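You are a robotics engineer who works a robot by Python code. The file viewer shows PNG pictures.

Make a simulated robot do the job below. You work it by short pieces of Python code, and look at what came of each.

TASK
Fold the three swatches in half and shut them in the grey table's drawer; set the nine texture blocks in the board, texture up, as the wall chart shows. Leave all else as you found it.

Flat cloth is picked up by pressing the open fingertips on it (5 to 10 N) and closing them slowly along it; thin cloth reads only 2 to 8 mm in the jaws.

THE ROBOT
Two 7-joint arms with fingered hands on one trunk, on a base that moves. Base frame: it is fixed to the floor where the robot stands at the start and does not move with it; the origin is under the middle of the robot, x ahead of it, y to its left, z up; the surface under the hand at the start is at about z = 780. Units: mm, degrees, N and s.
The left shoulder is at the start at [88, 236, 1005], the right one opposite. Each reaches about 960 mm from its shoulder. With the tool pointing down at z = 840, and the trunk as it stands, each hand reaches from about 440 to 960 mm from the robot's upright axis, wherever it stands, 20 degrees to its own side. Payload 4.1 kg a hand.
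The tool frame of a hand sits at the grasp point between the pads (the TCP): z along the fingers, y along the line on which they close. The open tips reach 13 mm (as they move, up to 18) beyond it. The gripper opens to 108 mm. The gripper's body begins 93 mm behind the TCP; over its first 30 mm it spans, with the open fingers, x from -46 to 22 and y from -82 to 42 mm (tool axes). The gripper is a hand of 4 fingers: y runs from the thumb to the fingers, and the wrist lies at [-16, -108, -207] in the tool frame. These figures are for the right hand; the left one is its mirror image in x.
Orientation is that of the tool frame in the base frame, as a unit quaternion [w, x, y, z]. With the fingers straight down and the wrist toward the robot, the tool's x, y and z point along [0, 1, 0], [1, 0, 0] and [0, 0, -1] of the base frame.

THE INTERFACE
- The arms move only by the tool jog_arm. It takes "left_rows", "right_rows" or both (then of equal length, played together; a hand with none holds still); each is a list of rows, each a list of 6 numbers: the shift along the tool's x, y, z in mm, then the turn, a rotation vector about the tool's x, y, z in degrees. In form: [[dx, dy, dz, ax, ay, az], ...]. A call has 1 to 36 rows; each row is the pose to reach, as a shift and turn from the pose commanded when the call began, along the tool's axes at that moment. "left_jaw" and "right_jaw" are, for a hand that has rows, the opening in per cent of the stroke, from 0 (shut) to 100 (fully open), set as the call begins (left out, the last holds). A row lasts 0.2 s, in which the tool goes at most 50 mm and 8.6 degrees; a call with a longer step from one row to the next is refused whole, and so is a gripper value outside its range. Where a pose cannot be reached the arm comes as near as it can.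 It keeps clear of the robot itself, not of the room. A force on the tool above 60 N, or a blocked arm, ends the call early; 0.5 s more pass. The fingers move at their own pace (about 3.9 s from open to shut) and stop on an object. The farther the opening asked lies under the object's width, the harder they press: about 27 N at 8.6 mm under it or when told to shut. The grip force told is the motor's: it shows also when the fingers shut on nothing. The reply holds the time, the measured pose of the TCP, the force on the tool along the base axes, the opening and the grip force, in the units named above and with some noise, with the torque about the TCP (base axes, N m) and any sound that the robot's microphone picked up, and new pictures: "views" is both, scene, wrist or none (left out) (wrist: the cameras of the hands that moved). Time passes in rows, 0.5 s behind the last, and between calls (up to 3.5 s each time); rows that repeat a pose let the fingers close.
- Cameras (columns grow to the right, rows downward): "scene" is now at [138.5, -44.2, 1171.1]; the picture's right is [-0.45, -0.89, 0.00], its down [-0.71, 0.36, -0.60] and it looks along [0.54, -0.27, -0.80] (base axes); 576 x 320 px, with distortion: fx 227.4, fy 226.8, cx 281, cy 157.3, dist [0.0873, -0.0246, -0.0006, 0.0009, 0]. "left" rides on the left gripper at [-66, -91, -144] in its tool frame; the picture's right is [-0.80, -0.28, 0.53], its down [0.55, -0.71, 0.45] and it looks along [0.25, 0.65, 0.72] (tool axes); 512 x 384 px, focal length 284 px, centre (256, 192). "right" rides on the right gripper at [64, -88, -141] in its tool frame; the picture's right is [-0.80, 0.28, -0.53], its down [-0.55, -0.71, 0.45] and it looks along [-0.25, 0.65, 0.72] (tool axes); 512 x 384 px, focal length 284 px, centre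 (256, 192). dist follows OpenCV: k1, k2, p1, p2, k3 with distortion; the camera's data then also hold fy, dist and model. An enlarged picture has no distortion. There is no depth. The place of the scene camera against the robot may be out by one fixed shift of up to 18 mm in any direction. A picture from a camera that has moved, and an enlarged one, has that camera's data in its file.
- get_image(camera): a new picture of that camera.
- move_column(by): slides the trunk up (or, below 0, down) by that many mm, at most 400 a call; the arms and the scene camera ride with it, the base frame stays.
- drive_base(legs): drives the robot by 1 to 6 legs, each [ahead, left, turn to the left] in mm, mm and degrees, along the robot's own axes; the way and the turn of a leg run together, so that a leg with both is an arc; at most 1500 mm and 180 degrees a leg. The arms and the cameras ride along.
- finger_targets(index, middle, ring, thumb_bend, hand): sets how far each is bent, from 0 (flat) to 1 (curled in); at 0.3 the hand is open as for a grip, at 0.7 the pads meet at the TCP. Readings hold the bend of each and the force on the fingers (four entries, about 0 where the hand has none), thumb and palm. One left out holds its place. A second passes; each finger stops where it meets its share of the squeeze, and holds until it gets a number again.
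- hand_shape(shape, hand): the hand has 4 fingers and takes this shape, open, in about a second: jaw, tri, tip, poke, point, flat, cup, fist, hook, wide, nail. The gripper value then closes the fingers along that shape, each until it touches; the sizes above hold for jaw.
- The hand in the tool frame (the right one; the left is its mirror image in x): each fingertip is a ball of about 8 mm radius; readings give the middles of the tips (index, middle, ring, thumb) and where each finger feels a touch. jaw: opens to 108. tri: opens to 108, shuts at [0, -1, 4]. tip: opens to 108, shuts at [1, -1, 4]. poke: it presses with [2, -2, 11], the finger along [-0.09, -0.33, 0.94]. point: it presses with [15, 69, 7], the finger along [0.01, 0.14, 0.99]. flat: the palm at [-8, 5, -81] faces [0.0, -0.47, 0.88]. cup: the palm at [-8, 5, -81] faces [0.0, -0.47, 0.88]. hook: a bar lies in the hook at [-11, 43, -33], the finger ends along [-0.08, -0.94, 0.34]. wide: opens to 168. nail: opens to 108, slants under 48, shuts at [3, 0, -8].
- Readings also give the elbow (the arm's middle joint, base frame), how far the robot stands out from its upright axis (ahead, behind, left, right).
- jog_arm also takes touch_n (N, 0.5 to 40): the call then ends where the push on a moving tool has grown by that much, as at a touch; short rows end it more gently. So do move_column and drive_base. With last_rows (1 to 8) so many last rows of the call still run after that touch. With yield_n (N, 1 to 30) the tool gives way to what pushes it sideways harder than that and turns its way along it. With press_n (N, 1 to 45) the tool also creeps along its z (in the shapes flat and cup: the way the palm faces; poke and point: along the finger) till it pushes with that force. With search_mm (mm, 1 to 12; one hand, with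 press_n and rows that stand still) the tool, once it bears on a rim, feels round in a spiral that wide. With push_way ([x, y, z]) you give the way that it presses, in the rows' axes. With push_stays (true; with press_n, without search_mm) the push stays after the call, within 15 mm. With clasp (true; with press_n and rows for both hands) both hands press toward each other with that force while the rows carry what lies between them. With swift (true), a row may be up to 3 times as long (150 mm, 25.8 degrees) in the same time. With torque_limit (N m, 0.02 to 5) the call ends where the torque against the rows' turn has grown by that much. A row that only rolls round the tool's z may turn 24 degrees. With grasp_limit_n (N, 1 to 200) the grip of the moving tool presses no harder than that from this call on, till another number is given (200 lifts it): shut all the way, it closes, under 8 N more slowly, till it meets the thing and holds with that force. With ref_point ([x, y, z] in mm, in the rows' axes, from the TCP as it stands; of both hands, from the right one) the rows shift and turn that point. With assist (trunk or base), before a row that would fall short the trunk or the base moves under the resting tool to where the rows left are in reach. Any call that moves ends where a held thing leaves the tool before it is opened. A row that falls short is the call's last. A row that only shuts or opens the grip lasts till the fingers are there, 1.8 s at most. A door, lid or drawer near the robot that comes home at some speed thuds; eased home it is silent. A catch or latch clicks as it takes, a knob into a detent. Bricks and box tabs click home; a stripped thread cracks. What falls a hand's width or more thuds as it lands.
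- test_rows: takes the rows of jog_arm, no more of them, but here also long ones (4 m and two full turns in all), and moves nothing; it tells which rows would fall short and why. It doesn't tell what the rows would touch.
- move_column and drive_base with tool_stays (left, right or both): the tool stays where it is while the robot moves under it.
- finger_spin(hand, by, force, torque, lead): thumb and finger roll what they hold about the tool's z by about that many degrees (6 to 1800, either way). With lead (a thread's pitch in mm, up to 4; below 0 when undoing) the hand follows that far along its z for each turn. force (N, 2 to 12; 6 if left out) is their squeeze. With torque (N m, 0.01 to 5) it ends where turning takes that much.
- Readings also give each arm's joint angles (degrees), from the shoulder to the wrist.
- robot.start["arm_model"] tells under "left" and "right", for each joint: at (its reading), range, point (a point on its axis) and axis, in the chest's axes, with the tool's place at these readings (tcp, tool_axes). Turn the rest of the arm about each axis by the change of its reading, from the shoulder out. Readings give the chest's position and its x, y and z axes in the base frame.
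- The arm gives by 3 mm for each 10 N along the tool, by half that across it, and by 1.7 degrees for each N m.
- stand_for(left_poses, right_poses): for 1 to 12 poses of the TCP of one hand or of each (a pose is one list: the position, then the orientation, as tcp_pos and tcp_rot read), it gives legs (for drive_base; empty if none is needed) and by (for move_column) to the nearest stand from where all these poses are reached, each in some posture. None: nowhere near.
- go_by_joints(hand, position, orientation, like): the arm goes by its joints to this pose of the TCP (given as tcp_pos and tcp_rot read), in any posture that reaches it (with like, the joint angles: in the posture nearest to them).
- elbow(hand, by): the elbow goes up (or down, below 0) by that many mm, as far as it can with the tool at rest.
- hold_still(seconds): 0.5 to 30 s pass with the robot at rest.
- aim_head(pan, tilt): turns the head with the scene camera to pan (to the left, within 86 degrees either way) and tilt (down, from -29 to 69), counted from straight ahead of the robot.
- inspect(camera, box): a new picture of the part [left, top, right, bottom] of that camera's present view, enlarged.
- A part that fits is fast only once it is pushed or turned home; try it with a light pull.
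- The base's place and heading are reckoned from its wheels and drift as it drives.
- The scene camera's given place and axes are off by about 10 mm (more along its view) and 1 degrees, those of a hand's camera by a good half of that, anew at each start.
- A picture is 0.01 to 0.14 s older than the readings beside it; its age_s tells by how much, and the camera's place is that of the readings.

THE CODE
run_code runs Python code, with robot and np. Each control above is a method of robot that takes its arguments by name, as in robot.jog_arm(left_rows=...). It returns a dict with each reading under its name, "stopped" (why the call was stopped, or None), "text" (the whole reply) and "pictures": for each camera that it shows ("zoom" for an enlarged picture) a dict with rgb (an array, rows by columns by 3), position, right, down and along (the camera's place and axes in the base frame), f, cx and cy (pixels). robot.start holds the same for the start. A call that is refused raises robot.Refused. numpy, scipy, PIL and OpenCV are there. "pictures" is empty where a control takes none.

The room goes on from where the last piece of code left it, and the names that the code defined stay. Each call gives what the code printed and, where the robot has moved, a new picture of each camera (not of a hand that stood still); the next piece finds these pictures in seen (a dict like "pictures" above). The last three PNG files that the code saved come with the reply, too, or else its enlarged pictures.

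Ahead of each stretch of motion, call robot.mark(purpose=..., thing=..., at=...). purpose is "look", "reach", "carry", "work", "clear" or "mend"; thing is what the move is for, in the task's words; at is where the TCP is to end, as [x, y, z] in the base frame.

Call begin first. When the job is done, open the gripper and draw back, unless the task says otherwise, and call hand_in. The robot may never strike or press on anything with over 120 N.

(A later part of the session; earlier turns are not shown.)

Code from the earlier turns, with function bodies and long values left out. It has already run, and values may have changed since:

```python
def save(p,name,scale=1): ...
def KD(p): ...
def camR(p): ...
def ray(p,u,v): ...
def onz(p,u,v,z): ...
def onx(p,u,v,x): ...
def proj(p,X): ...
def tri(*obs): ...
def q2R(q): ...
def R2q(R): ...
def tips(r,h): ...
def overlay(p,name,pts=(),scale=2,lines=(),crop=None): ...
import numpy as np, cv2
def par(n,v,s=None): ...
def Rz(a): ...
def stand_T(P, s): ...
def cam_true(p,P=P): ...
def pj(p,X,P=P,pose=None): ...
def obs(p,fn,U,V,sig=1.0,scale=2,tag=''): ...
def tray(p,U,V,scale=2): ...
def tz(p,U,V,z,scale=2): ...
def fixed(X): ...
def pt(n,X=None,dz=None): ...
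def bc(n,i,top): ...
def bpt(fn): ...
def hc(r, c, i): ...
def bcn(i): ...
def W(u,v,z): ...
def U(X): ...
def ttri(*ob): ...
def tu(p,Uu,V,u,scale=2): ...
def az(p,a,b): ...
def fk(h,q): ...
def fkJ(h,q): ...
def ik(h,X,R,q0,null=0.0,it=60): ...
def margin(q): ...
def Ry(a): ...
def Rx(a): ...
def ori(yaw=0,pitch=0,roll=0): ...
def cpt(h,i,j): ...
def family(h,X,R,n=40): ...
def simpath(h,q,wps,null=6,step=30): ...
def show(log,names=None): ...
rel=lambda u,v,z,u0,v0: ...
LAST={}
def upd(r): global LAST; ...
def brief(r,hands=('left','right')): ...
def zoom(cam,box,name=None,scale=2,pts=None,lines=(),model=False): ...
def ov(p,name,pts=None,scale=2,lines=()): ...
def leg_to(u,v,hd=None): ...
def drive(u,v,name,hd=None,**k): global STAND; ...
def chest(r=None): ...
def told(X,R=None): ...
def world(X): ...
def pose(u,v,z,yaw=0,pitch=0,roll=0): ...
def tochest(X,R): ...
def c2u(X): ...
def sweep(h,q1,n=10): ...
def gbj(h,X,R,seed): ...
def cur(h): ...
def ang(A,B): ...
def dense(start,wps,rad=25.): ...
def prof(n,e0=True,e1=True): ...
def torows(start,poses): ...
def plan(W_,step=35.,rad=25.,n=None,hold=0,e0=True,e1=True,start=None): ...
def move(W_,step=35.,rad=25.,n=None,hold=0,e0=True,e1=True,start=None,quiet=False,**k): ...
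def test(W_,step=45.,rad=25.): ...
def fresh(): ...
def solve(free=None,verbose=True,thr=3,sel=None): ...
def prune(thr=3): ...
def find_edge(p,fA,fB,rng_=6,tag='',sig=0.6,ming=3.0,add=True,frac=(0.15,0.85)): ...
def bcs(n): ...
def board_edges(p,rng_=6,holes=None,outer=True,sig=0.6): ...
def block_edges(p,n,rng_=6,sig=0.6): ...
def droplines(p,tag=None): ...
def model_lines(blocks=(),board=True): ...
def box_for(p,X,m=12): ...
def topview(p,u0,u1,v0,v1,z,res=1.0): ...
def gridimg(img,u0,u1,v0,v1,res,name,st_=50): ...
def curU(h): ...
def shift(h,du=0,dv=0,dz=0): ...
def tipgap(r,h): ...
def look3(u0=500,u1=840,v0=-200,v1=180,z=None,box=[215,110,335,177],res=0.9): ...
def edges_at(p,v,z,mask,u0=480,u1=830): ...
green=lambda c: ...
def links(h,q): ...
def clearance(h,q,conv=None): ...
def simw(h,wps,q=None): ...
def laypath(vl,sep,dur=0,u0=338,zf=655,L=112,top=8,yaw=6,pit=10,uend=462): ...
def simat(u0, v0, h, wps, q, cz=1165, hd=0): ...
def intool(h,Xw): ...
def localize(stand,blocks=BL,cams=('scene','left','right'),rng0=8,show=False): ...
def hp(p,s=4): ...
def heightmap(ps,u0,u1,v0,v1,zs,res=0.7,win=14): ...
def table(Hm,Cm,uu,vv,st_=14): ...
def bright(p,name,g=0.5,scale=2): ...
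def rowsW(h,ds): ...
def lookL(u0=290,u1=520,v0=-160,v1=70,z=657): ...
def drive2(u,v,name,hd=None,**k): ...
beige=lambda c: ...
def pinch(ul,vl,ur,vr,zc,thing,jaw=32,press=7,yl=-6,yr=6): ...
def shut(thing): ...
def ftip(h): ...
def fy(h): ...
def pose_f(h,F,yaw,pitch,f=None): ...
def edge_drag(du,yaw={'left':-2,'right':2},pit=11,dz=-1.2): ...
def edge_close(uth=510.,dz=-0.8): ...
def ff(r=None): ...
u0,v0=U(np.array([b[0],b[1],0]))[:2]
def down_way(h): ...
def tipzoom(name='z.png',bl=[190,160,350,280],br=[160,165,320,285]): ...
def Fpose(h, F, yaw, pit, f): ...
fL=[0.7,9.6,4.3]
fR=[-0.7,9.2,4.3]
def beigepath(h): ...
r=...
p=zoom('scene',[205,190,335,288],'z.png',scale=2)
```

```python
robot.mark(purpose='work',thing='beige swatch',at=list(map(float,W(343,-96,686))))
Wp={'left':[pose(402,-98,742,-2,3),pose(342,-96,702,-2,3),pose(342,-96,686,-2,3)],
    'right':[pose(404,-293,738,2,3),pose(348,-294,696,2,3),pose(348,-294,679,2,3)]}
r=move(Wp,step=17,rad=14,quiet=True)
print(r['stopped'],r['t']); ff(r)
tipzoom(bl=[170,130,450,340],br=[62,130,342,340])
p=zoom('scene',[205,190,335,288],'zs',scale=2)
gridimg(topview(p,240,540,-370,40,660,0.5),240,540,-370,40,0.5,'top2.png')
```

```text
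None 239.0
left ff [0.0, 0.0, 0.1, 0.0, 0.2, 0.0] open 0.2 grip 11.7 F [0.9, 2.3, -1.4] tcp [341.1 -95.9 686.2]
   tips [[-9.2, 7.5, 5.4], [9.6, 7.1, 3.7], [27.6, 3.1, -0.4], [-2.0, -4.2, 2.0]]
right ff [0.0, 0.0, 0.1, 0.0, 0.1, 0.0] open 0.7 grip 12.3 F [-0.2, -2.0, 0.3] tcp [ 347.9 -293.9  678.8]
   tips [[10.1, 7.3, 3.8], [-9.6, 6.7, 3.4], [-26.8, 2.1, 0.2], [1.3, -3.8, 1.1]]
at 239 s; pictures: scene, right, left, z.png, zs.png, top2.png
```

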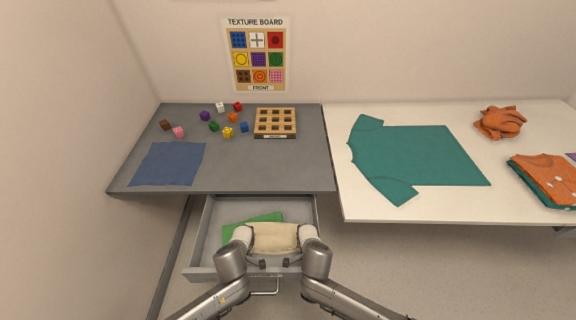

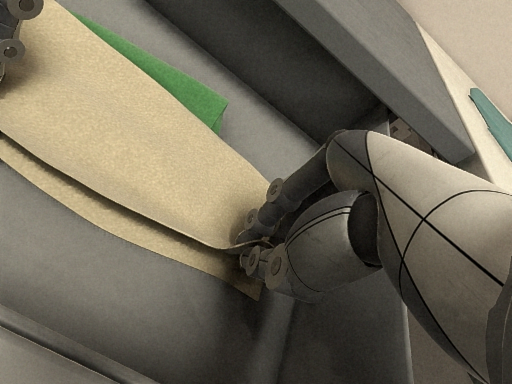

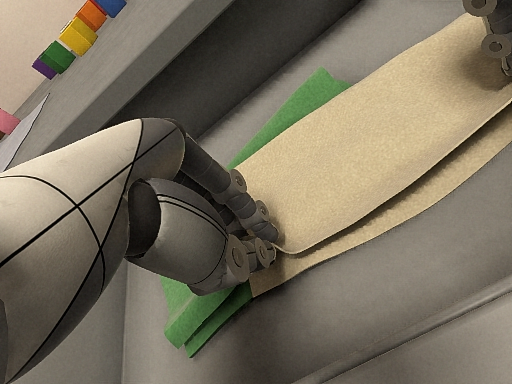

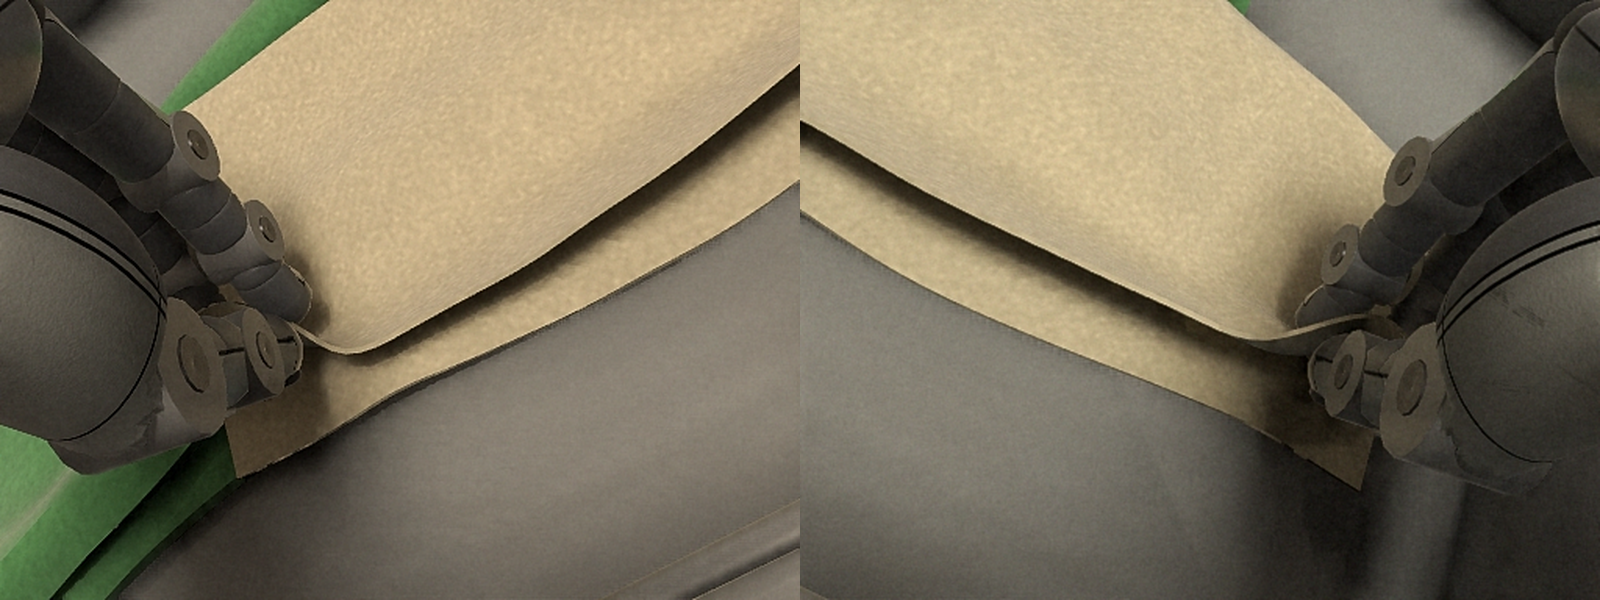

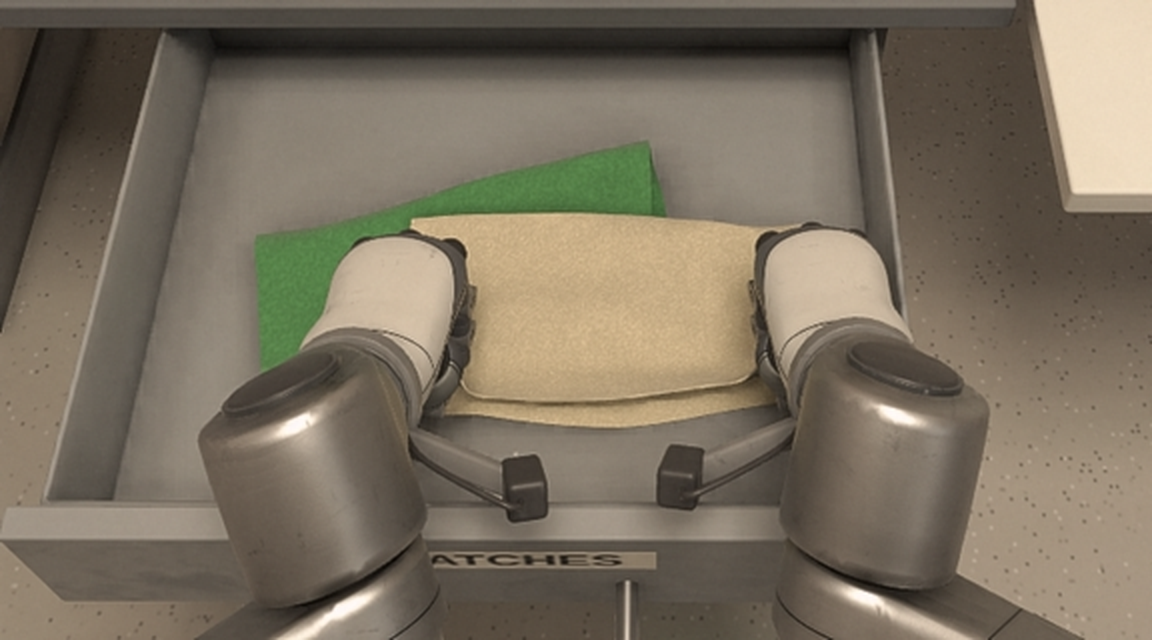

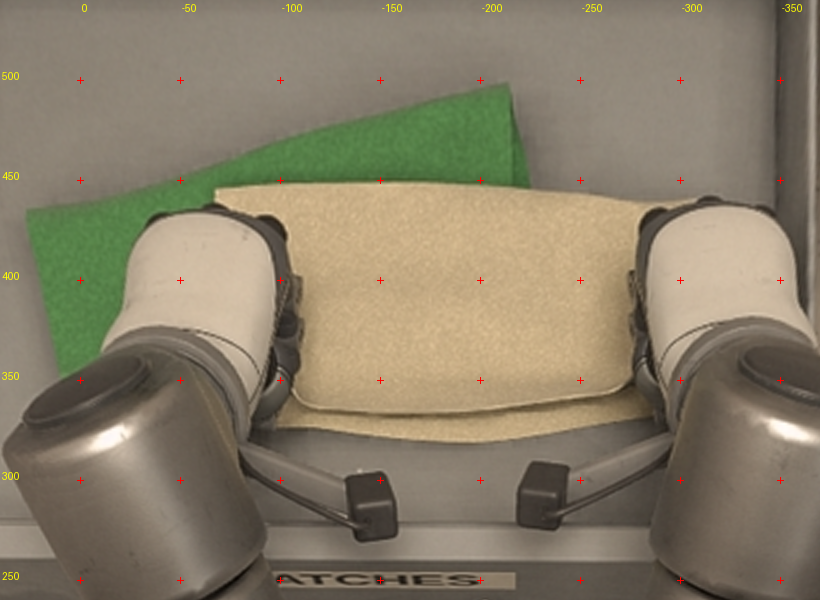

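```python
def scoop_poses(h,v,yw):
    f=fL if h=='left' else fR
    return [Fpose(h,(575,v,830),yw,10,f),Fpose(h,(575,v,790),yw,10,f),Fpose(h,(524,v,790),yw,38,f)]
for v0_,hd,cz in [(20,0,1245),(20,0,1325),(60,15,1245),(-40,0,1245)]:
    print('--- v0',v0_,'hd',hd,'cz',cz)
    simat(-138,v0_,'left',scoop_poses('left',362,-2),np.array(LAST['left_joint angles']),cz=cz,hd=hd)
    simat(-138,v0_,'right',scoop_poses('right',164,2),np.array(LAST['right_joint angles']),cz=cz,hd=hd)
print(LAST['stands out'])
```

```text
--- v0 20 hd 0 cz 1245
   left [ 26  50 -42  97  20 -50  51] m43 e0 elb [ 113.  524. 1026.] [(-65, 'elbow', 'wall'), (-55, 'upper', 'wall'), (-48, 'fore', 'wall')]
   left [ 25  47 -42  92  16 -46  51] m50 e0 elb [ 109.  511. 1007.] [(-65, 'elbow', 'wall'), (-55, 'upper', 'wall'), (-48, 'fore', 'wall')]
   left [  0  27 -17  90 -33 -15  61] m50 e0 elb [-32. 423. 899.] [(-20, 'elbow', 'wall'), (-10, 'upper', 'wall'), (-3, 'fore', 'wall')]
   right [ 46  -5 -55  65  -7 -71  68] m18 e0 elb [ 215. -125.  989.] [(165, 'flange', 'table'), (169, 'cam', 'table'), (170, 'elbow', 'dfront')]
   right [ 46  -5 -57  59  -8 -65  72] m18 e0 elb [ 208. -121.  984.] [(127, 'flange', 'table'), (133, 'cam', 'table'), (153, 'fore', 'dL')]
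   right [ 35  -1 -71  62 -47 -65 100] m19 e0 elb [ 159. -161.  934.] [(33, 'fore', 'dfront'), (33, 'wrist', 'dfront'), (42, 'fore', 'dL')]
--- v0 20 hd 0 cz 1325
   left [ 25  45 -46  86  13 -40  54] m47 e0 elb [ 110.  501. 1079.] [(-65, 'elbow', 'wall'), (-55, 'upper', 'wall'), (-48, 'fore', 'wall')]
   left [ 24  41 -46  79  10 -35  54] m62 e0 elb [ 109.  482. 1061.] [(-65, 'elbow', 'wall'), (-55, 'upper', 'wall'), (-48, 'fore', 'wall')]
   left [  1  12  -4  73 -44   2  56] m35 e0 elb [-25. 340. 952.] [(39, 'wrist', 'wall'), (45, 'flange', 'wall'), (63, 'elbow', 'wall')]
   right [ 44  -7 -58  51 -11 -58  74] m16 e0 elb [ 199. -109. 1060.] [(165, 'flange', 'table'), (169, 'cam', 'table'), (190, 'fore', 'table')]
   right [ 45 -10 -61  40 -12 -51  80] m13 e0 elb [ 194.  -93. 1062.] [(127, 'flange', 'table'), (133, 'cam', 'table'), (152, 'fore', 'dL')]
   right [ 35  -6 -76  43 -53 -58 117] m15 e0 elb [ 150. -130. 1016.] [(35, 'fore', 'dfront'), (35, 'wrist', 'dfront'), (41, 'fore', 'dL')]
--- v0 60 hd 15 cz 1245
   left [ 41  28 -51  85  18 -53  44] m46 e0 elb [ 106.  507. 1003.] [(-65, 'elbow', 'wall'), (-55, 'upper', 'wall'), (-48, 'fore', 'wall')]
   left [ 39  26 -52  79  16 -48  45] m49 e0 elb [101. 494. 990.] [(-65, 'elbow', 'wall'), (-55, 'upper', 'wall'), (-48, 'fore', 'wall')]
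   left [ 14  16 -32  81 -33 -17  57] m39 e0 elb [-32. 426. 891.] [(-23, 'elbow', 'wall'), (-13, 'upper', 'wall'), (-6, 'fore', 'wall')]
   right [ 34  15 -46  88  -8 -80  68] m35 e0 elb [ 245. -139.  950.] [(130, 'elbow', 'dfront'), (140, 'upper', 'dfront'), (147, 'fore', 'dfront')]
   right [ 33  14 -48  83 -10 -74  70] m37 e0 elb [ 236. -138.  942.] [(122, 'elbow', 'dfront'), (127, 'flange', 'table'), (132, 'upper', 'dfront')]
   right [ 22  15 -58  81 -50 -69  95] m38 e0 elb [ 174. -170.  905.] [(31, 'fore', 'dfront'), (35, 'wrist', 'dfront'), (41, 'fore', 'dL')]
--- v0 -40 hd 0 cz 1245
   left [ 26  56 -42  94  25 -43  49] m43 e0 elb [ 101.  492. 1054.] [(-65, 'elbow', 'wall'), (-55, 'upper', 'wall'), (-48, 'fore', 'wall')]
   left [ 24  52 -43  89  22 -39  49] m52 e0 elb [ 100.  478. 1033.] [(-65, 'elbow', 'wall'), (-55, 'upper', 'wall'), (-48, 'fore', 'wall')]
   left [  0  30 -13  88 -23 -10  55] m53 e0 elb [-35. 386. 910.] [(17, 'elbow', 'wall'), (27, 'upper', 'wall'), (34, 'fore', 'wall')]
   right [ 52 -12 -56  51  -6 -67  72] m11 e0 elb [ 216. -127. 1018.] [(165, 'flange', 'table'), (169, 'cam', 'table'), (190, 'fore', 'table')]
   right [ 52 -14 -59  44  -7 -61  76] m9 e0 elb [ 209. -119. 1016.] [(127, 'flange', 'table'), (133, 'cam', 'table'), (154, 'fore', 'dL')]
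   right [ 41  -9 -76  50 -42 -66 106] m11 e0 elb [ 171. -161.  960.] [(33, 'fore', 'dfront'), (33, 'wrist', 'dfront'), (41, 'fore', 'dL')]
[540.0, 290.0, 440.0, 420.0]
at 239 s; pictures: none, as the robot has not moved
```

```python
for cz in [1325,1265,1205]:
    print('cz',cz)
    simat(u0,v0,'left',[pose(400,-60,880,0,0),pose(660,195,830,0,0),pose(662,195,793,0,0),pose(642,-200,793,0,0)],np.array(LAST['left_joint angles']),cz=cz)
p=zoom('scene',[110,105,230,195],'zs',scale=2)
gridimg(topview(p,500,920,90,440,782,0.6),500,920,90,440,0.6,'top2.png')
```

```text
cz 1325
   left [ 15  30 -46 118   2 -83  57] m26 e0 elb [  62.  186. 1001.] [(217, 'elbow', 'wall'), (227, 'upper', 'wall'), (234, 'fore', 'wall')]
   left [ 43  36 -41  51  44 -41  20] m29 e0 elb [ 218.  192. 1118.] [(170, 'cam', 'table'), (170, 'flange', 'table'), (195, 'fore', 'table')]
   left [ 45  31 -43  39  48 -35  14] m37 e0 elb [ 233.  162. 1115.] [(133, 'cam', 'table'), (133, 'flange', 'table'), (161, 'fore', 'table')]
   left [ 50   1 -50  38  10 -48  56] m24 e0 elb [ 240.  -41. 1087.] [(133, 'cam', 'table'), (133, 'flange', 'table'), (141, 'fore', 'table')]
cz 1265
   left [ 19  30 -43 125   6 -93  55] m19 e0 elb [ 86. 185. 951.] [(196, 'elbow', 'dfront'), (199, 'fore', 'dfront'), (206, 'upper', 'dfront')]
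   left [ 42  39 -35  61  41 -51  21] m22 e0 elb [ 209.  213. 1065.] [(170, 'cam', 'table'), (170, 'flange', 'table'), (190, 'elbow', 'wall')]
   left [ 42  36 -36  54  41 -45  19] m52 e0 elb [ 215.  196. 1057.] [(133, 'cam', 'table'), (133, 'flange', 'table'), (158, 'fore', 'table')]
   left [ 49   5 -47  53  10 -59  54] m28 e0 elb [ 244.  -13. 1026.] [(133, 'cam', 'table'), (133, 'flange', 'table'), (141, 'fore', 'table')]
cz 1205
   left [  24   30  -39  131   11 -103   55] m12 e0 elb [118. 180. 904.] [(141, 'elbow', 'dfront'), (151, 'upper', 'dfront'), (154, 'fore', 'dfront')]
   left [ 42  41 -29  69  41 -59  21] m16 e0 elb [ 209.  225. 1017.] [(170, 'cam', 'table'), (170, 'flange', 'table'), (178, 'elbow', 'wall')]
   left [ 42  39 -31  64  40 -55  20] m58 e0 elb [ 210.  213. 1006.] [(133, 'cam', 'table'), (133, 'flange', 'table'), (158, 'fore', 'table')]
   left [ 50   8 -45  63  12 -69  53] m31 e0 elb [254.   4. 977.] [(133, 'cam', 'table'), (133, 'flange', 'table'), (142, 'fore', 'table')]
at 239 s; pictures: zs.png, top2.png
```

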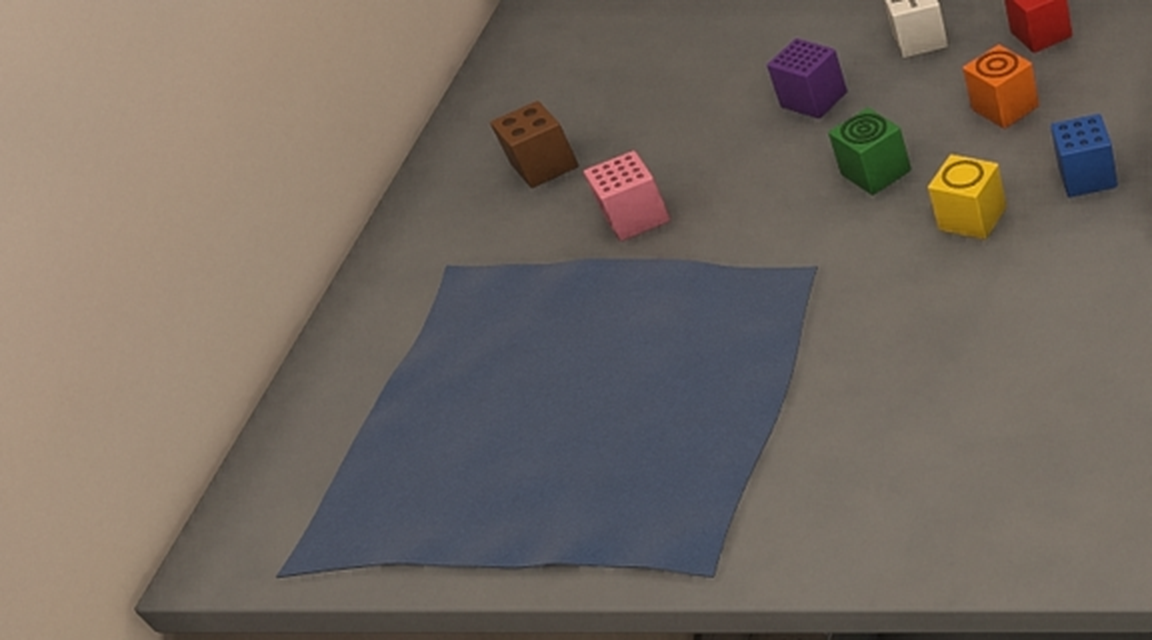

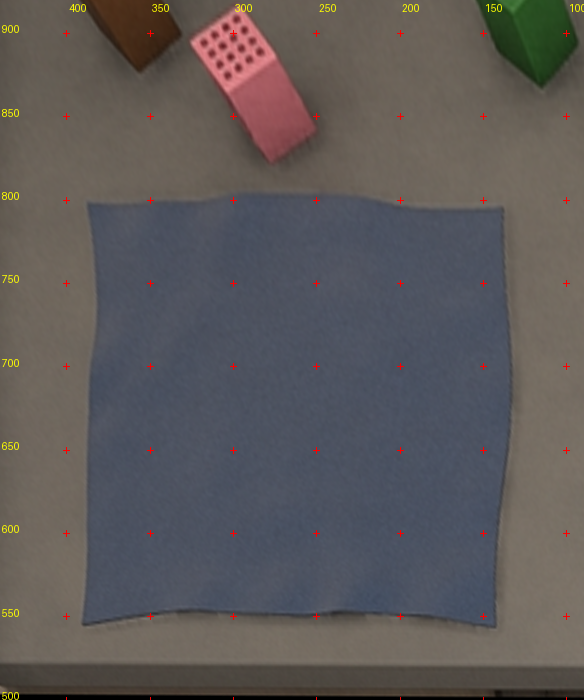

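```python
robot.mark(purpose='clear',thing='beige swatch',at=list(map(float,W(350,-96,810))))
ds=[(-1,0,0),(-3,0,0),(-5,0,1),(-7,0,2),(-8,0,3),(-8,0,6),(-7,0,16),(-4,0,36),(2,0,64),(10,0,94),(18,0,118),(22,0,128)]
r=robot.jog_arm(left_rows=rowsW('left',ds),right_rows=rowsW('right',ds),left_jaw=45,right_jaw=45); upd(r)
print(r['stopped'],r['t']); ff(r)
p=zoom('scene',[205,190,335,288],'zs',scale=2)
gridimg(topview(p,240,540,-370,40,660,0.5),240,540,-370,40,0.5,'top2.png')
```

```text
None 242.1
left ff [0.1, 0.0, 0.0, 0.0, 0.0, 0.0] open 48.5 grip 0.0 F [0.0, 0.9, -1.4] tcp [363.1 -96.5 814. ]
   tips [[-9.0, 32.2, 4.2], [10.3, 32.2, 3.7], [27.9, 32.5, 0.9], [3.2, -32.1, 2.5]]
right ff [0.1, 0.0, 0.0, 0.0, 0.0, 0.0] open 48.5 grip 0.0 F [-0.3, -1.2, -1.7] tcp [ 369.7 -294.2  807. ]
   tips [[8.9, 31.2, 4.2], [-10.9, 31.2, 3.8], [-27.5, 32.3, 0.3], [-2.9, -32.5, 2.3]]
at 242 s; pictures: scene, right, left, zs.png, top2.png
```

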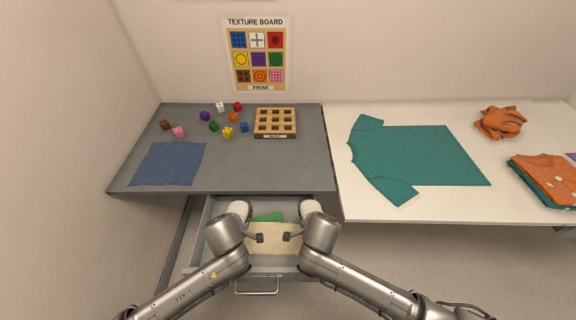

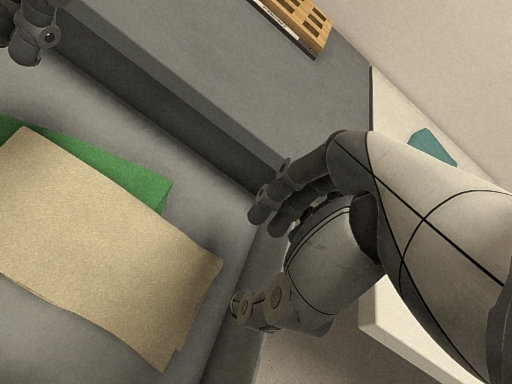

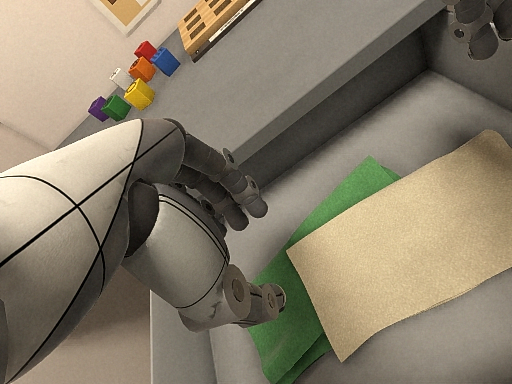

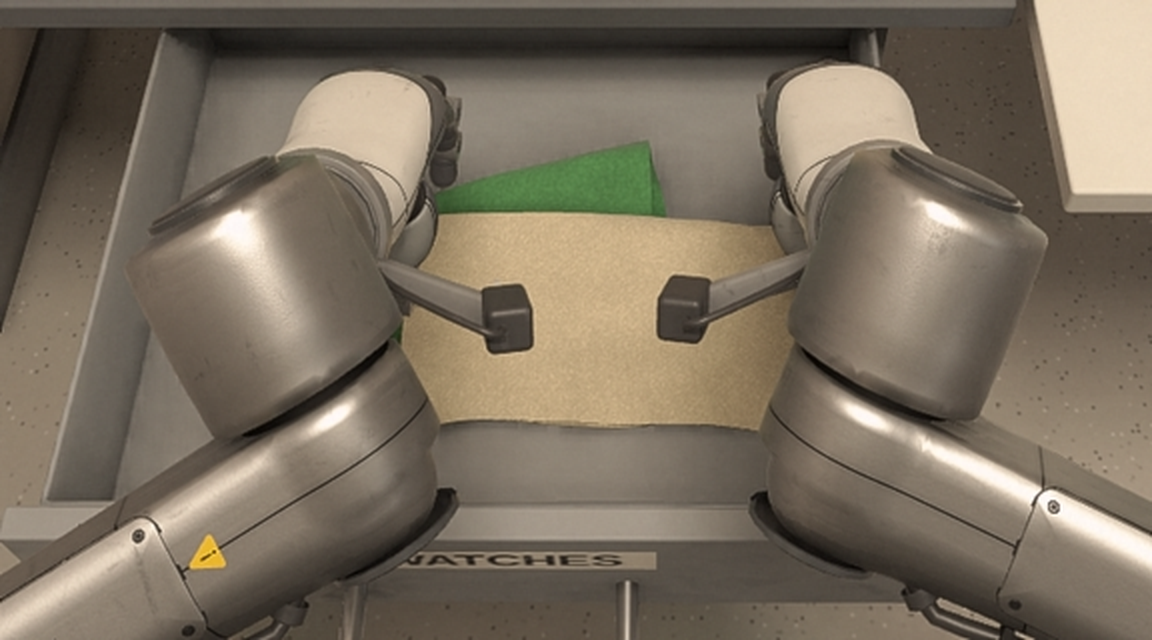

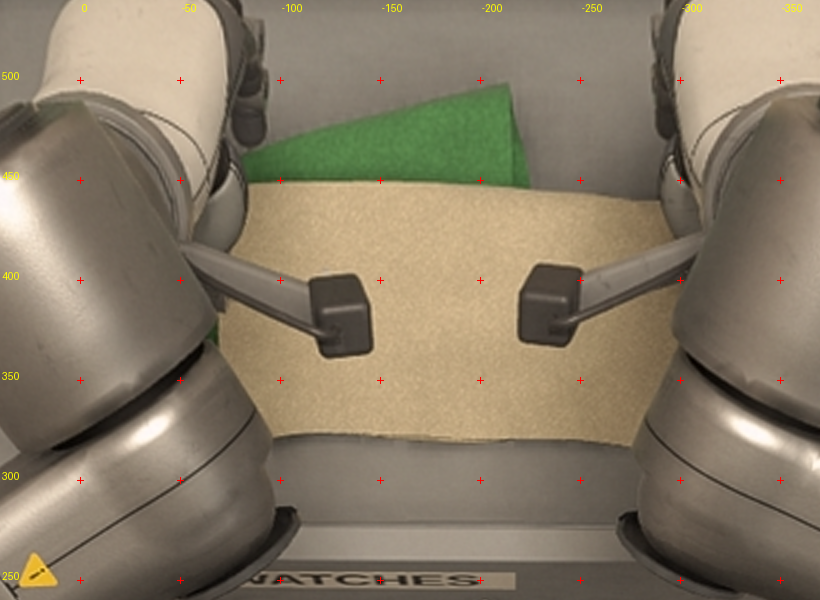

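```python
simat(u0,v0,'left',scoop_poses('left',-66,-2),np.array(LAST['left_joint angles']),cz=1325)
simat(u0,v0,'right',scoop_poses('right',-267,2),np.array(LAST['right_joint angles']),cz=1325)
robot.mark(purpose='reach',thing='blue swatch',at=list(map(float,W(668,200,793))))
Wp={'left':[pose(430,-30,850,-2,2),pose(660,190,838,0,-0.4),pose(668,200,796.5,0,-0.4)]}
t=test(Wp)
if 'every row is in reach' in t['text']:
    r=move(Wp,step=40,rad=30,left_jaw=100,quiet=True)
    print(r['stopped'],r['t']); ff(r)
```

```text
left [ 27  24 -46  85  -1 -56  57] m35 e0 elb [ 141.  139. 1020.] [(165, 'flange', 'table'), (169, 'cam', 'table'), (191, 'fore', 'table')]
   left [ 26  22 -47  78  -5 -50  59] m45 e0 elb [ 136.  126. 1012.] [(127, 'flange', 'table'), (132, 'cam', 'table'), (159, 'fore', 'table')]
   left [  7  15 -32  72 -78 -25 102] m38 e0 elb [ 12. 100. 957.] [(29, 'fore', 'dfront'), (29, 'wrist', 'dfront'), (87, 'fore', 'dL')]
   right [ 33  16 -53  78  -5 -60  65] m39 e0 elb [ 173. -517. 1025.] [(165, 'flange', 'table'), (168, 'cam', 'table'), (189, 'fore', 'table')]
   right [ 32  14 -55  71  -8 -53  67] m37 e0 elb [ 167. -506. 1019.] [(127, 'flange', 'table'), (132, 'cam', 'table'), (158, 'fore', 'table')]
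   right [ 18  15 -54  68 -66 -44 106] m37 e0 elb [  79. -523.  974.] [(31, 'fore', 'dfront'), (31, 'wrist', 'dfront'), (42, 'fore', 'dR')]
every row is in reach
left fingertips at the last pose, as now bent (base frame): [[717.0, 101.0, 792.0], [720.0, 120.0, 793.0], [722.0, 138.0, 796.0], [655.0, 121.0, 794.0]]
None 245.4
left ff [0.0, 0.1, 0.0, 0.1, 0.1, 0.1] open 105.1 grip 0.0 F [-0.6, 0.0, 1.0] tcp [671.4 201.4 795.9]
   tips [[-7.5, 57.1, 5.1], [9.4, 61.5, 5.5], [28.2, 62.7, -0.1], [7.3, -60.6, 2.2]]
right ff [0.0, 0.1, 0.0, 0.0, 0.0, 0.1] open 48.5 grip 0.0 F [0.0, -1.4, -1.8] tcp [ 369.6 -293.7  806.7]
   tips [[8.9, 31.2, 4.2], [-10.9, 31.2, 3.8], [-27.5, 32.3, 0.3], [-2.9, -32.5, 2.3]]
at 245 s; pictures: scene, left
```

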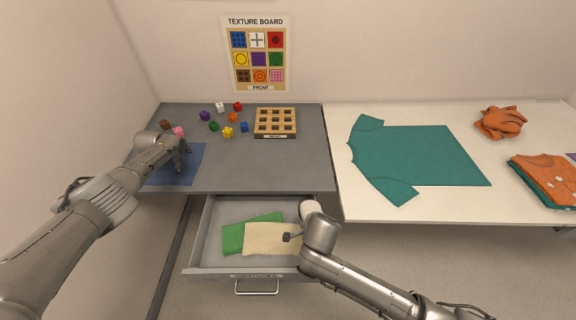

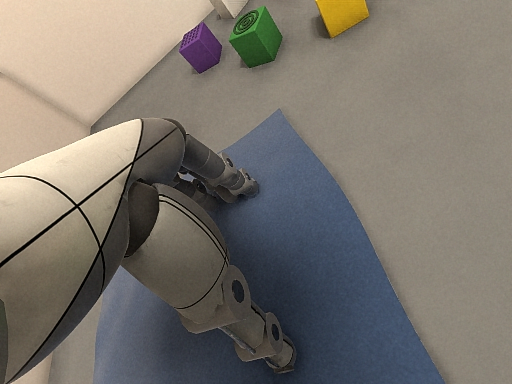

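```python
robot.mark(purpose='carry',thing='blue swatch',at=list(map(float,W(647,-258,793))))
c=curU('left')
st=np.cumsum([15,30,42,45,45,45,45,45,45,42,35,18,6])
ps=[pose(c[0],c[1],c[2]-1.5,0,0.6),pose(c[0],c[1],c[2]-2.5,0,0.6),pose(c[0],c[1],c[2]-2.5,0,0.6)]+[pose(c[0]-24*s/st[-1],c[1]-s,c[2]-2.5,0,0.6) for s in st]
r=robot.jog_arm(left_rows=torows(cur('left'),ps),press_n=5); upd(r)
print(r['stopped'],r['t']); ff(r)
look3(480,840,-380,40,782,[185,115,335,205],0.7)
```

```text
None 249.3
left ff [0.0, 0.0, 0.0, 0.0, 0.0, 0.1] open 105.6 grip 0.1 F [-2.5, -6.1, 9.7] tcp [ 649.4 -265.3  791.8]
   tips [[-9.3, 61.7, 2.4], [6.0, 60.5, 4.3], [28.2, 62.7, -0.1], [8.0, -61.9, 2.4]]
right ff [0.0, 0.0, 0.0, 0.0, 0.1, 0.0] open 48.5 grip 0.1 F [0.0, -2.0, 0.5] tcp [ 368.4 -296.   807.2]
   tips [[8.9, 31.2, 4.2], [-10.9, 31.2, 3.8], [-27.5, 32.3, 0.3], [-2.9, -32.5, 2.3]]
at 249 s; pictures: scene, left, t.png, top2.png
```

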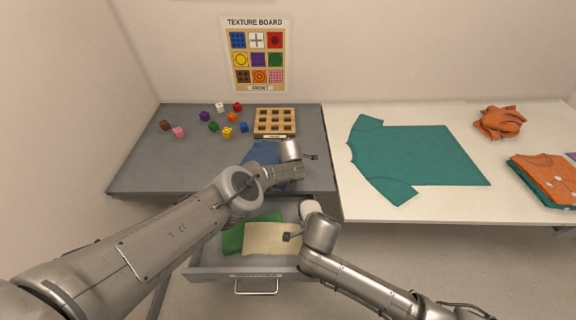

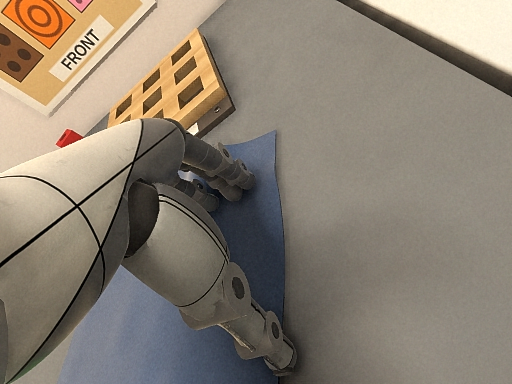

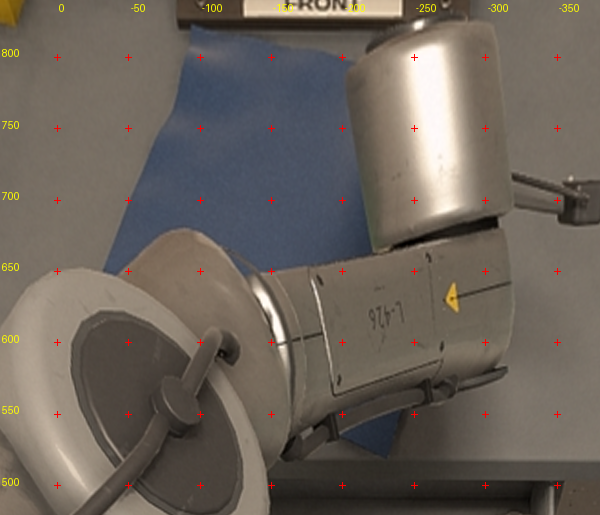

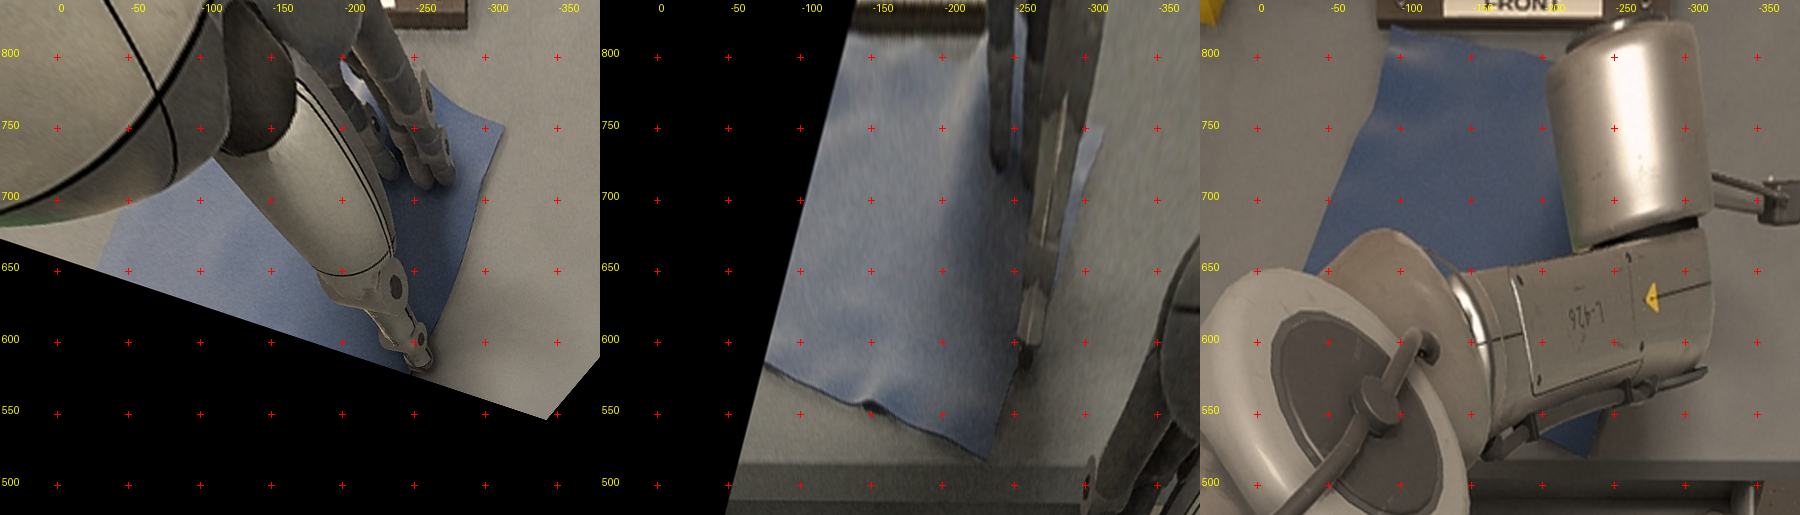

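```python
fO=[0.5,61.3,4.5]
robot.mark(purpose='work',thing='blue swatch',at=list(map(float,W(475,-62,788))))
c=curU('left')
rows=plan({'left':[pose(c[0]-3,c[1]+3,c[2]+22,0,0.6),Fpose('left',(640,-70,822),-2,0,fO),Fpose('left',(626,-50,812),-2,2,fO),Fpose('left',(626,-50,790),-2,3,fO)]},step=30,rad=15)
print(rows.keys(), len(list(rows.values())[0]))
k=list(rows.keys())[0]
ex=[Fpose('left',(626-d,-50-d*0.14,788.0),-2,3+d*0.05,fO) for d in [0,10,36,64,85,91]]
allr=list(rows[k])+torows(cur('left'),ex)
r=robot.jog_arm(left_rows=allr); upd(r)
print(r['stopped'],r['t'],ftip('left')); ff(r)
look3(480,840,-380,40,782,[185,115,335,205],0.7)
```

```text
dict_keys(['left_rows']) 12
None 253.5 [532.  -56.7 788.9]
left ff [0.0, 0.0, 0.1, 0.0, 0.0, 0.0] open 104.9 grip 0.1 F [1.7, 1.8, 2.2] tcp [470.2 -54.7 785.3]
   tips [[-10.0, 61.3, 3.9], [9.6, 62.3, 4.1], [28.2, 62.7, -0.1], [6.8, -60.7, 1.7]]
right ff [0.1, 0.0, 0.1, 0.0, 0.1, 0.0] open 48.5 grip 0.1 F [-1.2, -1.8, 0.3] tcp [ 370.3 -294.4  806.4]
   tips [[8.9, 31.2, 4.2], [-10.9, 31.2, 3.8], [-27.5, 32.3, 0.3], [-2.9, -32.5, 2.3]]
at 254 s; pictures: scene, left, t.png, top2.png
```

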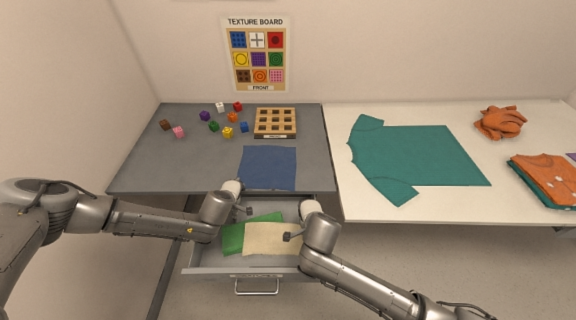

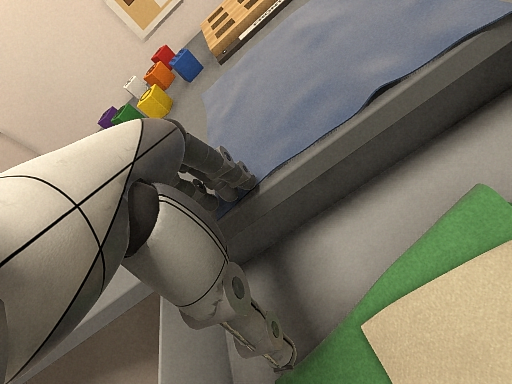

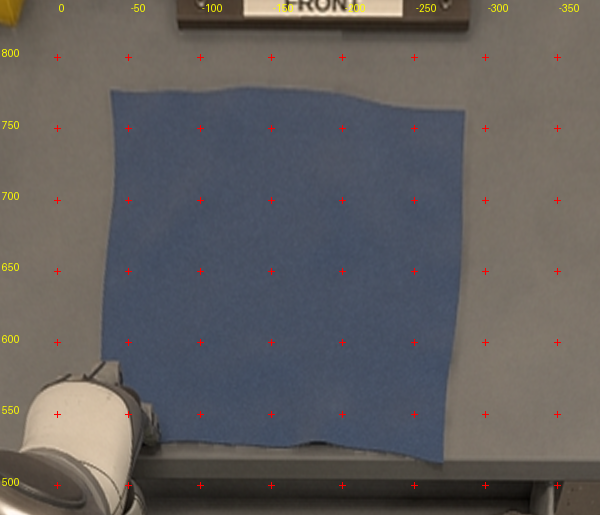

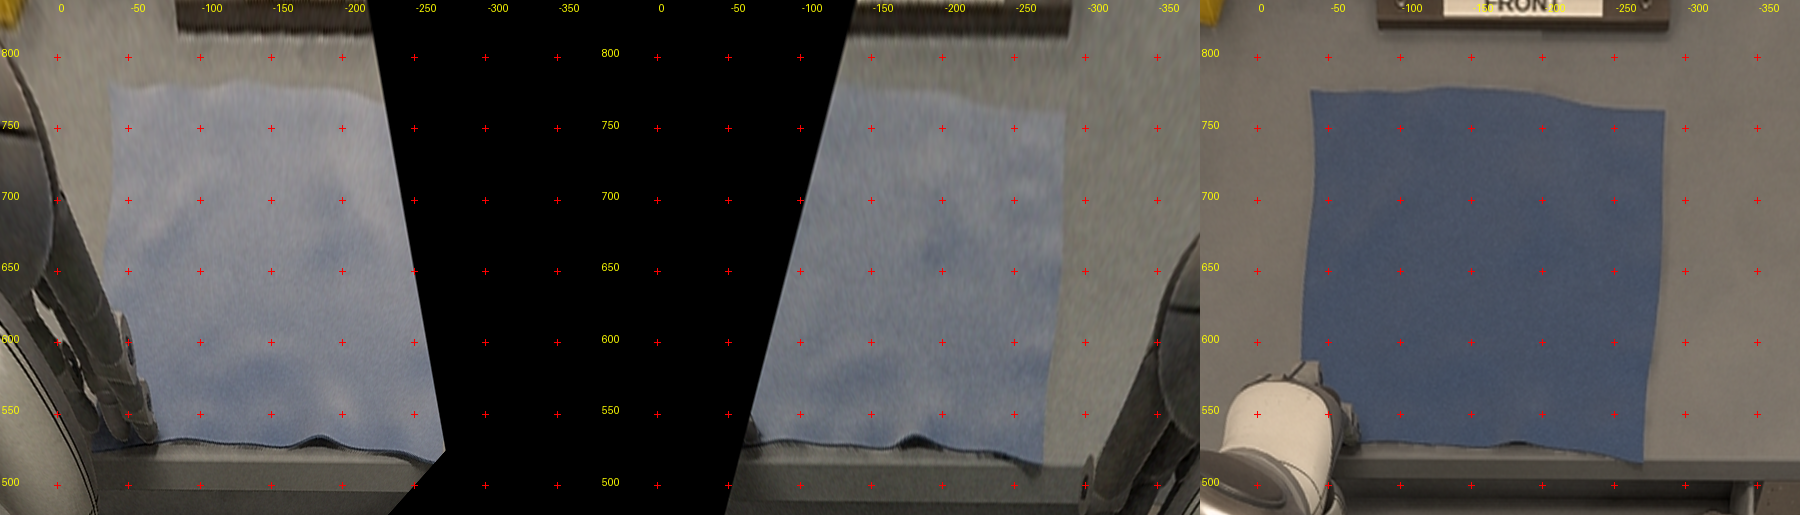

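```python
robot.mark(purpose='reach',thing='blue swatch',at=list(map(float,W(548,-48,795))))
r=robot.finger_targets(hand='right',index=0.69,middle=0.69,ring=0.5,thumb_bend=0.3); upd(r)
c=curU('left')
Wp={'left':[pose(c[0]+8,c[1],c[2]+16,-2,9),Fpose('left',(553,-48,806),-2,34,fL),Fpose('left',(557,-48,798),-2,38,fL)],
    'right':[pose(470,-265,826,2,20),Fpose('right',(548,-248,812),2,36,fR),Fpose('right',(552,-247,798),2,38,fR)]}
simw('left',Wp['left']); simw('right',Wp['right'])
r=move(Wp,step=24,rad=14,quiet=True); print(r['stopped'],r['t'])
r=robot.finger_targets(hand='left',index=0.69,middle=0.69,ring=0.5,thumb_bend=0.3); upd(r)
print(ftip('left'),ftip('right')); ff(r)
look3(480,840,-380,40,782,[185,115,335,205],0.7)
```

```text
left [  52   44 -100   97   -3  -56  112] m46 e0 elb [ 222.  231. 1163.] [(149, 'fore', 'dfront'), (149, 'wrist', 'dfront'), (172, 'elbow', 'wall')]
   left [ 42  39 -92  77 -39 -55 128] m44 e0 elb [ 190.  210. 1100.] [(86, 'fore', 'dfront'), (86, 'wrist', 'dfront'), (91, 'fore', 'dL')]
   left [ 40  36 -91  72 -46 -56 133] m39 e0 elb [ 182.  200. 1085.] [(70, 'fore', 'dfront'), (70, 'wrist', 'dfront'), (71, 'fore', 'dL')]
   right [ 19  19 -57  92 -28 -60  74] m40 e0 elb [  83. -544.  984.] [(128, 'fore', 'dfront'), (128, 'wrist', 'dfront'), (153, 'fore', 'dR')]
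   right [ 23  14 -55  68 -56 -46 100] m37 e0 elb [ 105. -506.  985.] [(68, 'fore', 'dfront'), (68, 'wrist', 'dfront'), (82, 'fore', 'dR')]
   right [ 24  13 -56  63 -63 -44 108] m36 e0 elb [ 109. -500.  986.] [(54, 'fore', 'dfront'), (54, 'wrist', 'dfront'), (61, 'fore', 'dR')]
None 258.2
[582.8 -52.8 810.6] [ 551.  -246.9  797.6]
left ff [0.1, 0.0, 0.0, 0.0, 0.0, 0.0] open 86.4 grip 0.0 F [-1.67, 3.38, -1.01] tcp [546.4 -48.4 792.9]
   tips [[-14.0, 38.1, 8.7], [8.1, 41.4, 7.9], [28.3, 39.3, 1.9], [6.8, -60.7, 1.7]]
right ff [0.0, 0.0, 0.0, 0.0, 0.0, 0.0] open 56.9 grip 0.0 F [-1.47, 0.66, 2.16] tcp [ 541.9 -246.3  795.2]
   tips [[8.4, 8.8, 3.3], [-10.2, 8.5, 4.1], [-27.2, 34.8, 0.2], [-6.9, -61.4, 1.4]]
at 259 s; pictures: scene, right, left, t.png, top2.png
```

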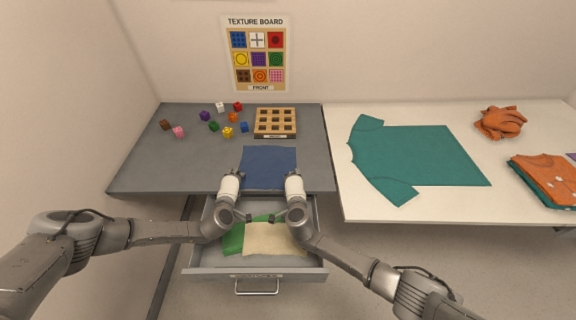

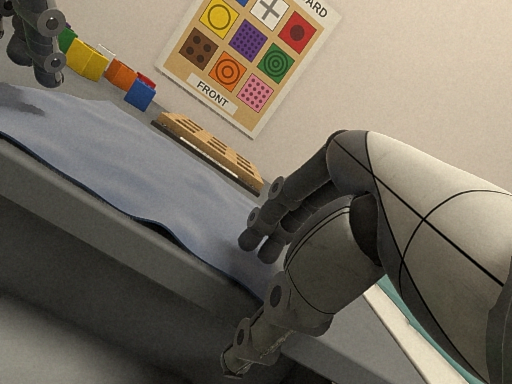

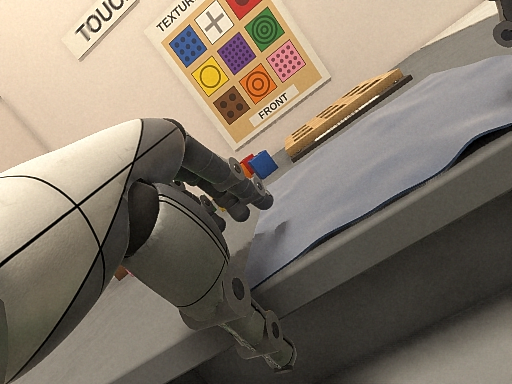

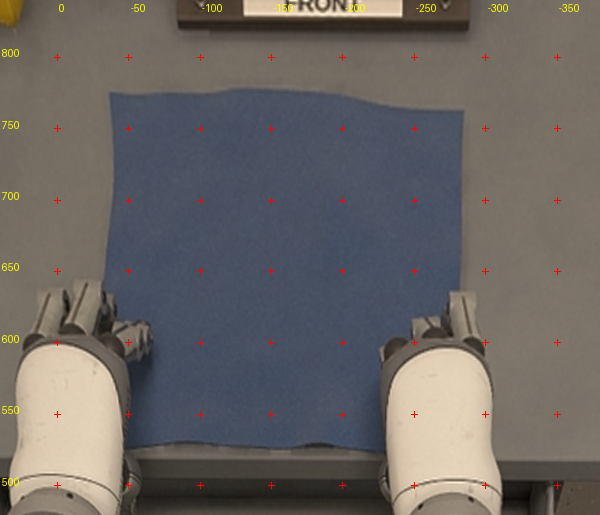

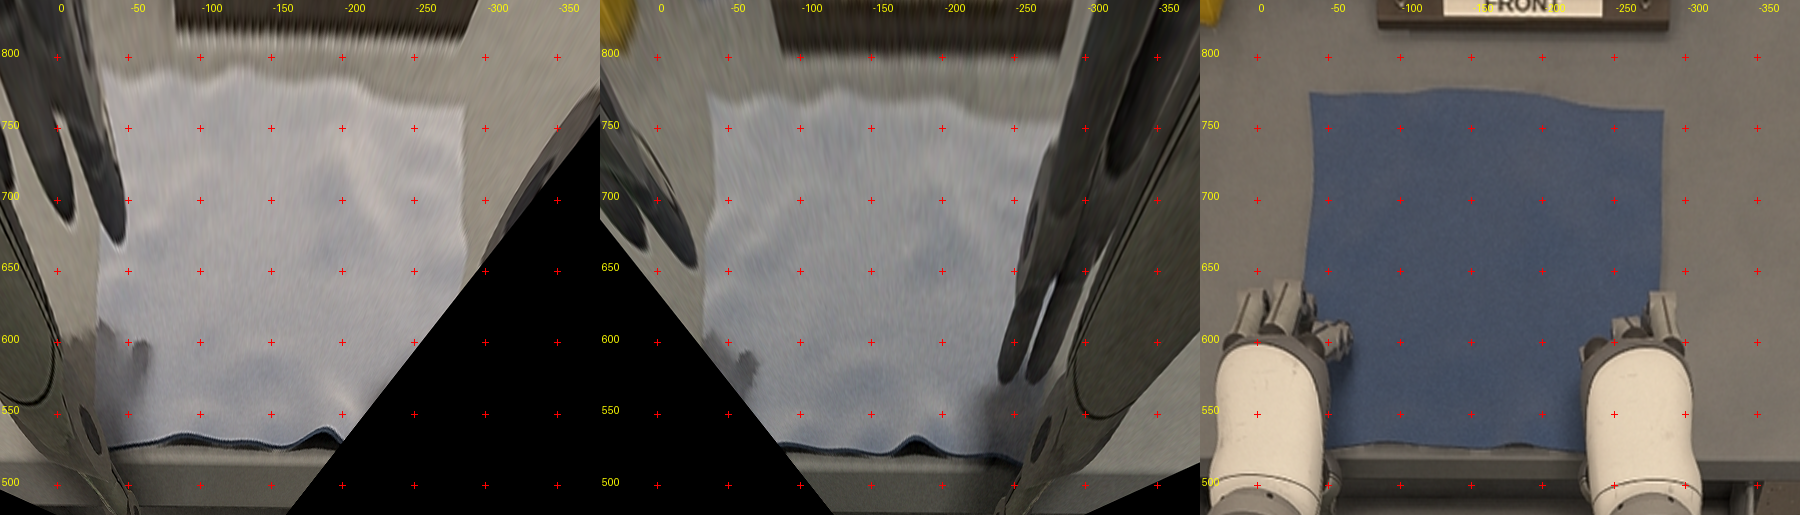

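```python
t=robot.test_rows(left_rows=[[0]*6],right_rows=[[0]*6]); print(t['text'])
for h in ['left','right']:
    X=np.array(t[f'{h} fingertips at the last pose, as now bent (base frame)'])
    R=q2R(LAST[h+'_tcp_rot']); print(h,np.round((X-np.array(LAST[h+'_tcp_pos']))@R,1).tolist())
print(LAST['left_bend'],LAST['left_joint angles'],U(np.array(LAST['left_elbow'])))
tipzoom(bl=[170,150,350,285],br=[160,195,320,315])
```

```text
every row is in reach
left fingertips at the last pose, as now bent (base frame): [[568.0, -138.0, 810.0], [573.0, -116.0, 812.0], [571.0, -96.0, 816.0], [490.0, -104.0, 754.0]]
right fingertips at the last pose, as now bent (base frame): [[517.0, -306.0, 798.0], [516.0, -325.0, 798.0], [532.0, -344.0, 817.0], [460.0, -317.0, 756.0]]
left [[-14.4, 38.4, 8.1], [8.1, 40.8, 7.4], [27.5, 39.2, 1.0], [6.9, -61.0, 2.0]]
right [[8.9, 8.8, 3.3], [-10.1, 9.3, 3.7], [-27.6, 34.9, -0.4], [-7.0, -61.1, 2.0]]
[0.43, 0.44, 0.47, 0.31] [43.0, 36.9, -96.5, 72.7, -43.7, -57.9, 135.8] [ 193.5  194.4 1099. ]
at 259 s; pictures: scene, z.png
```

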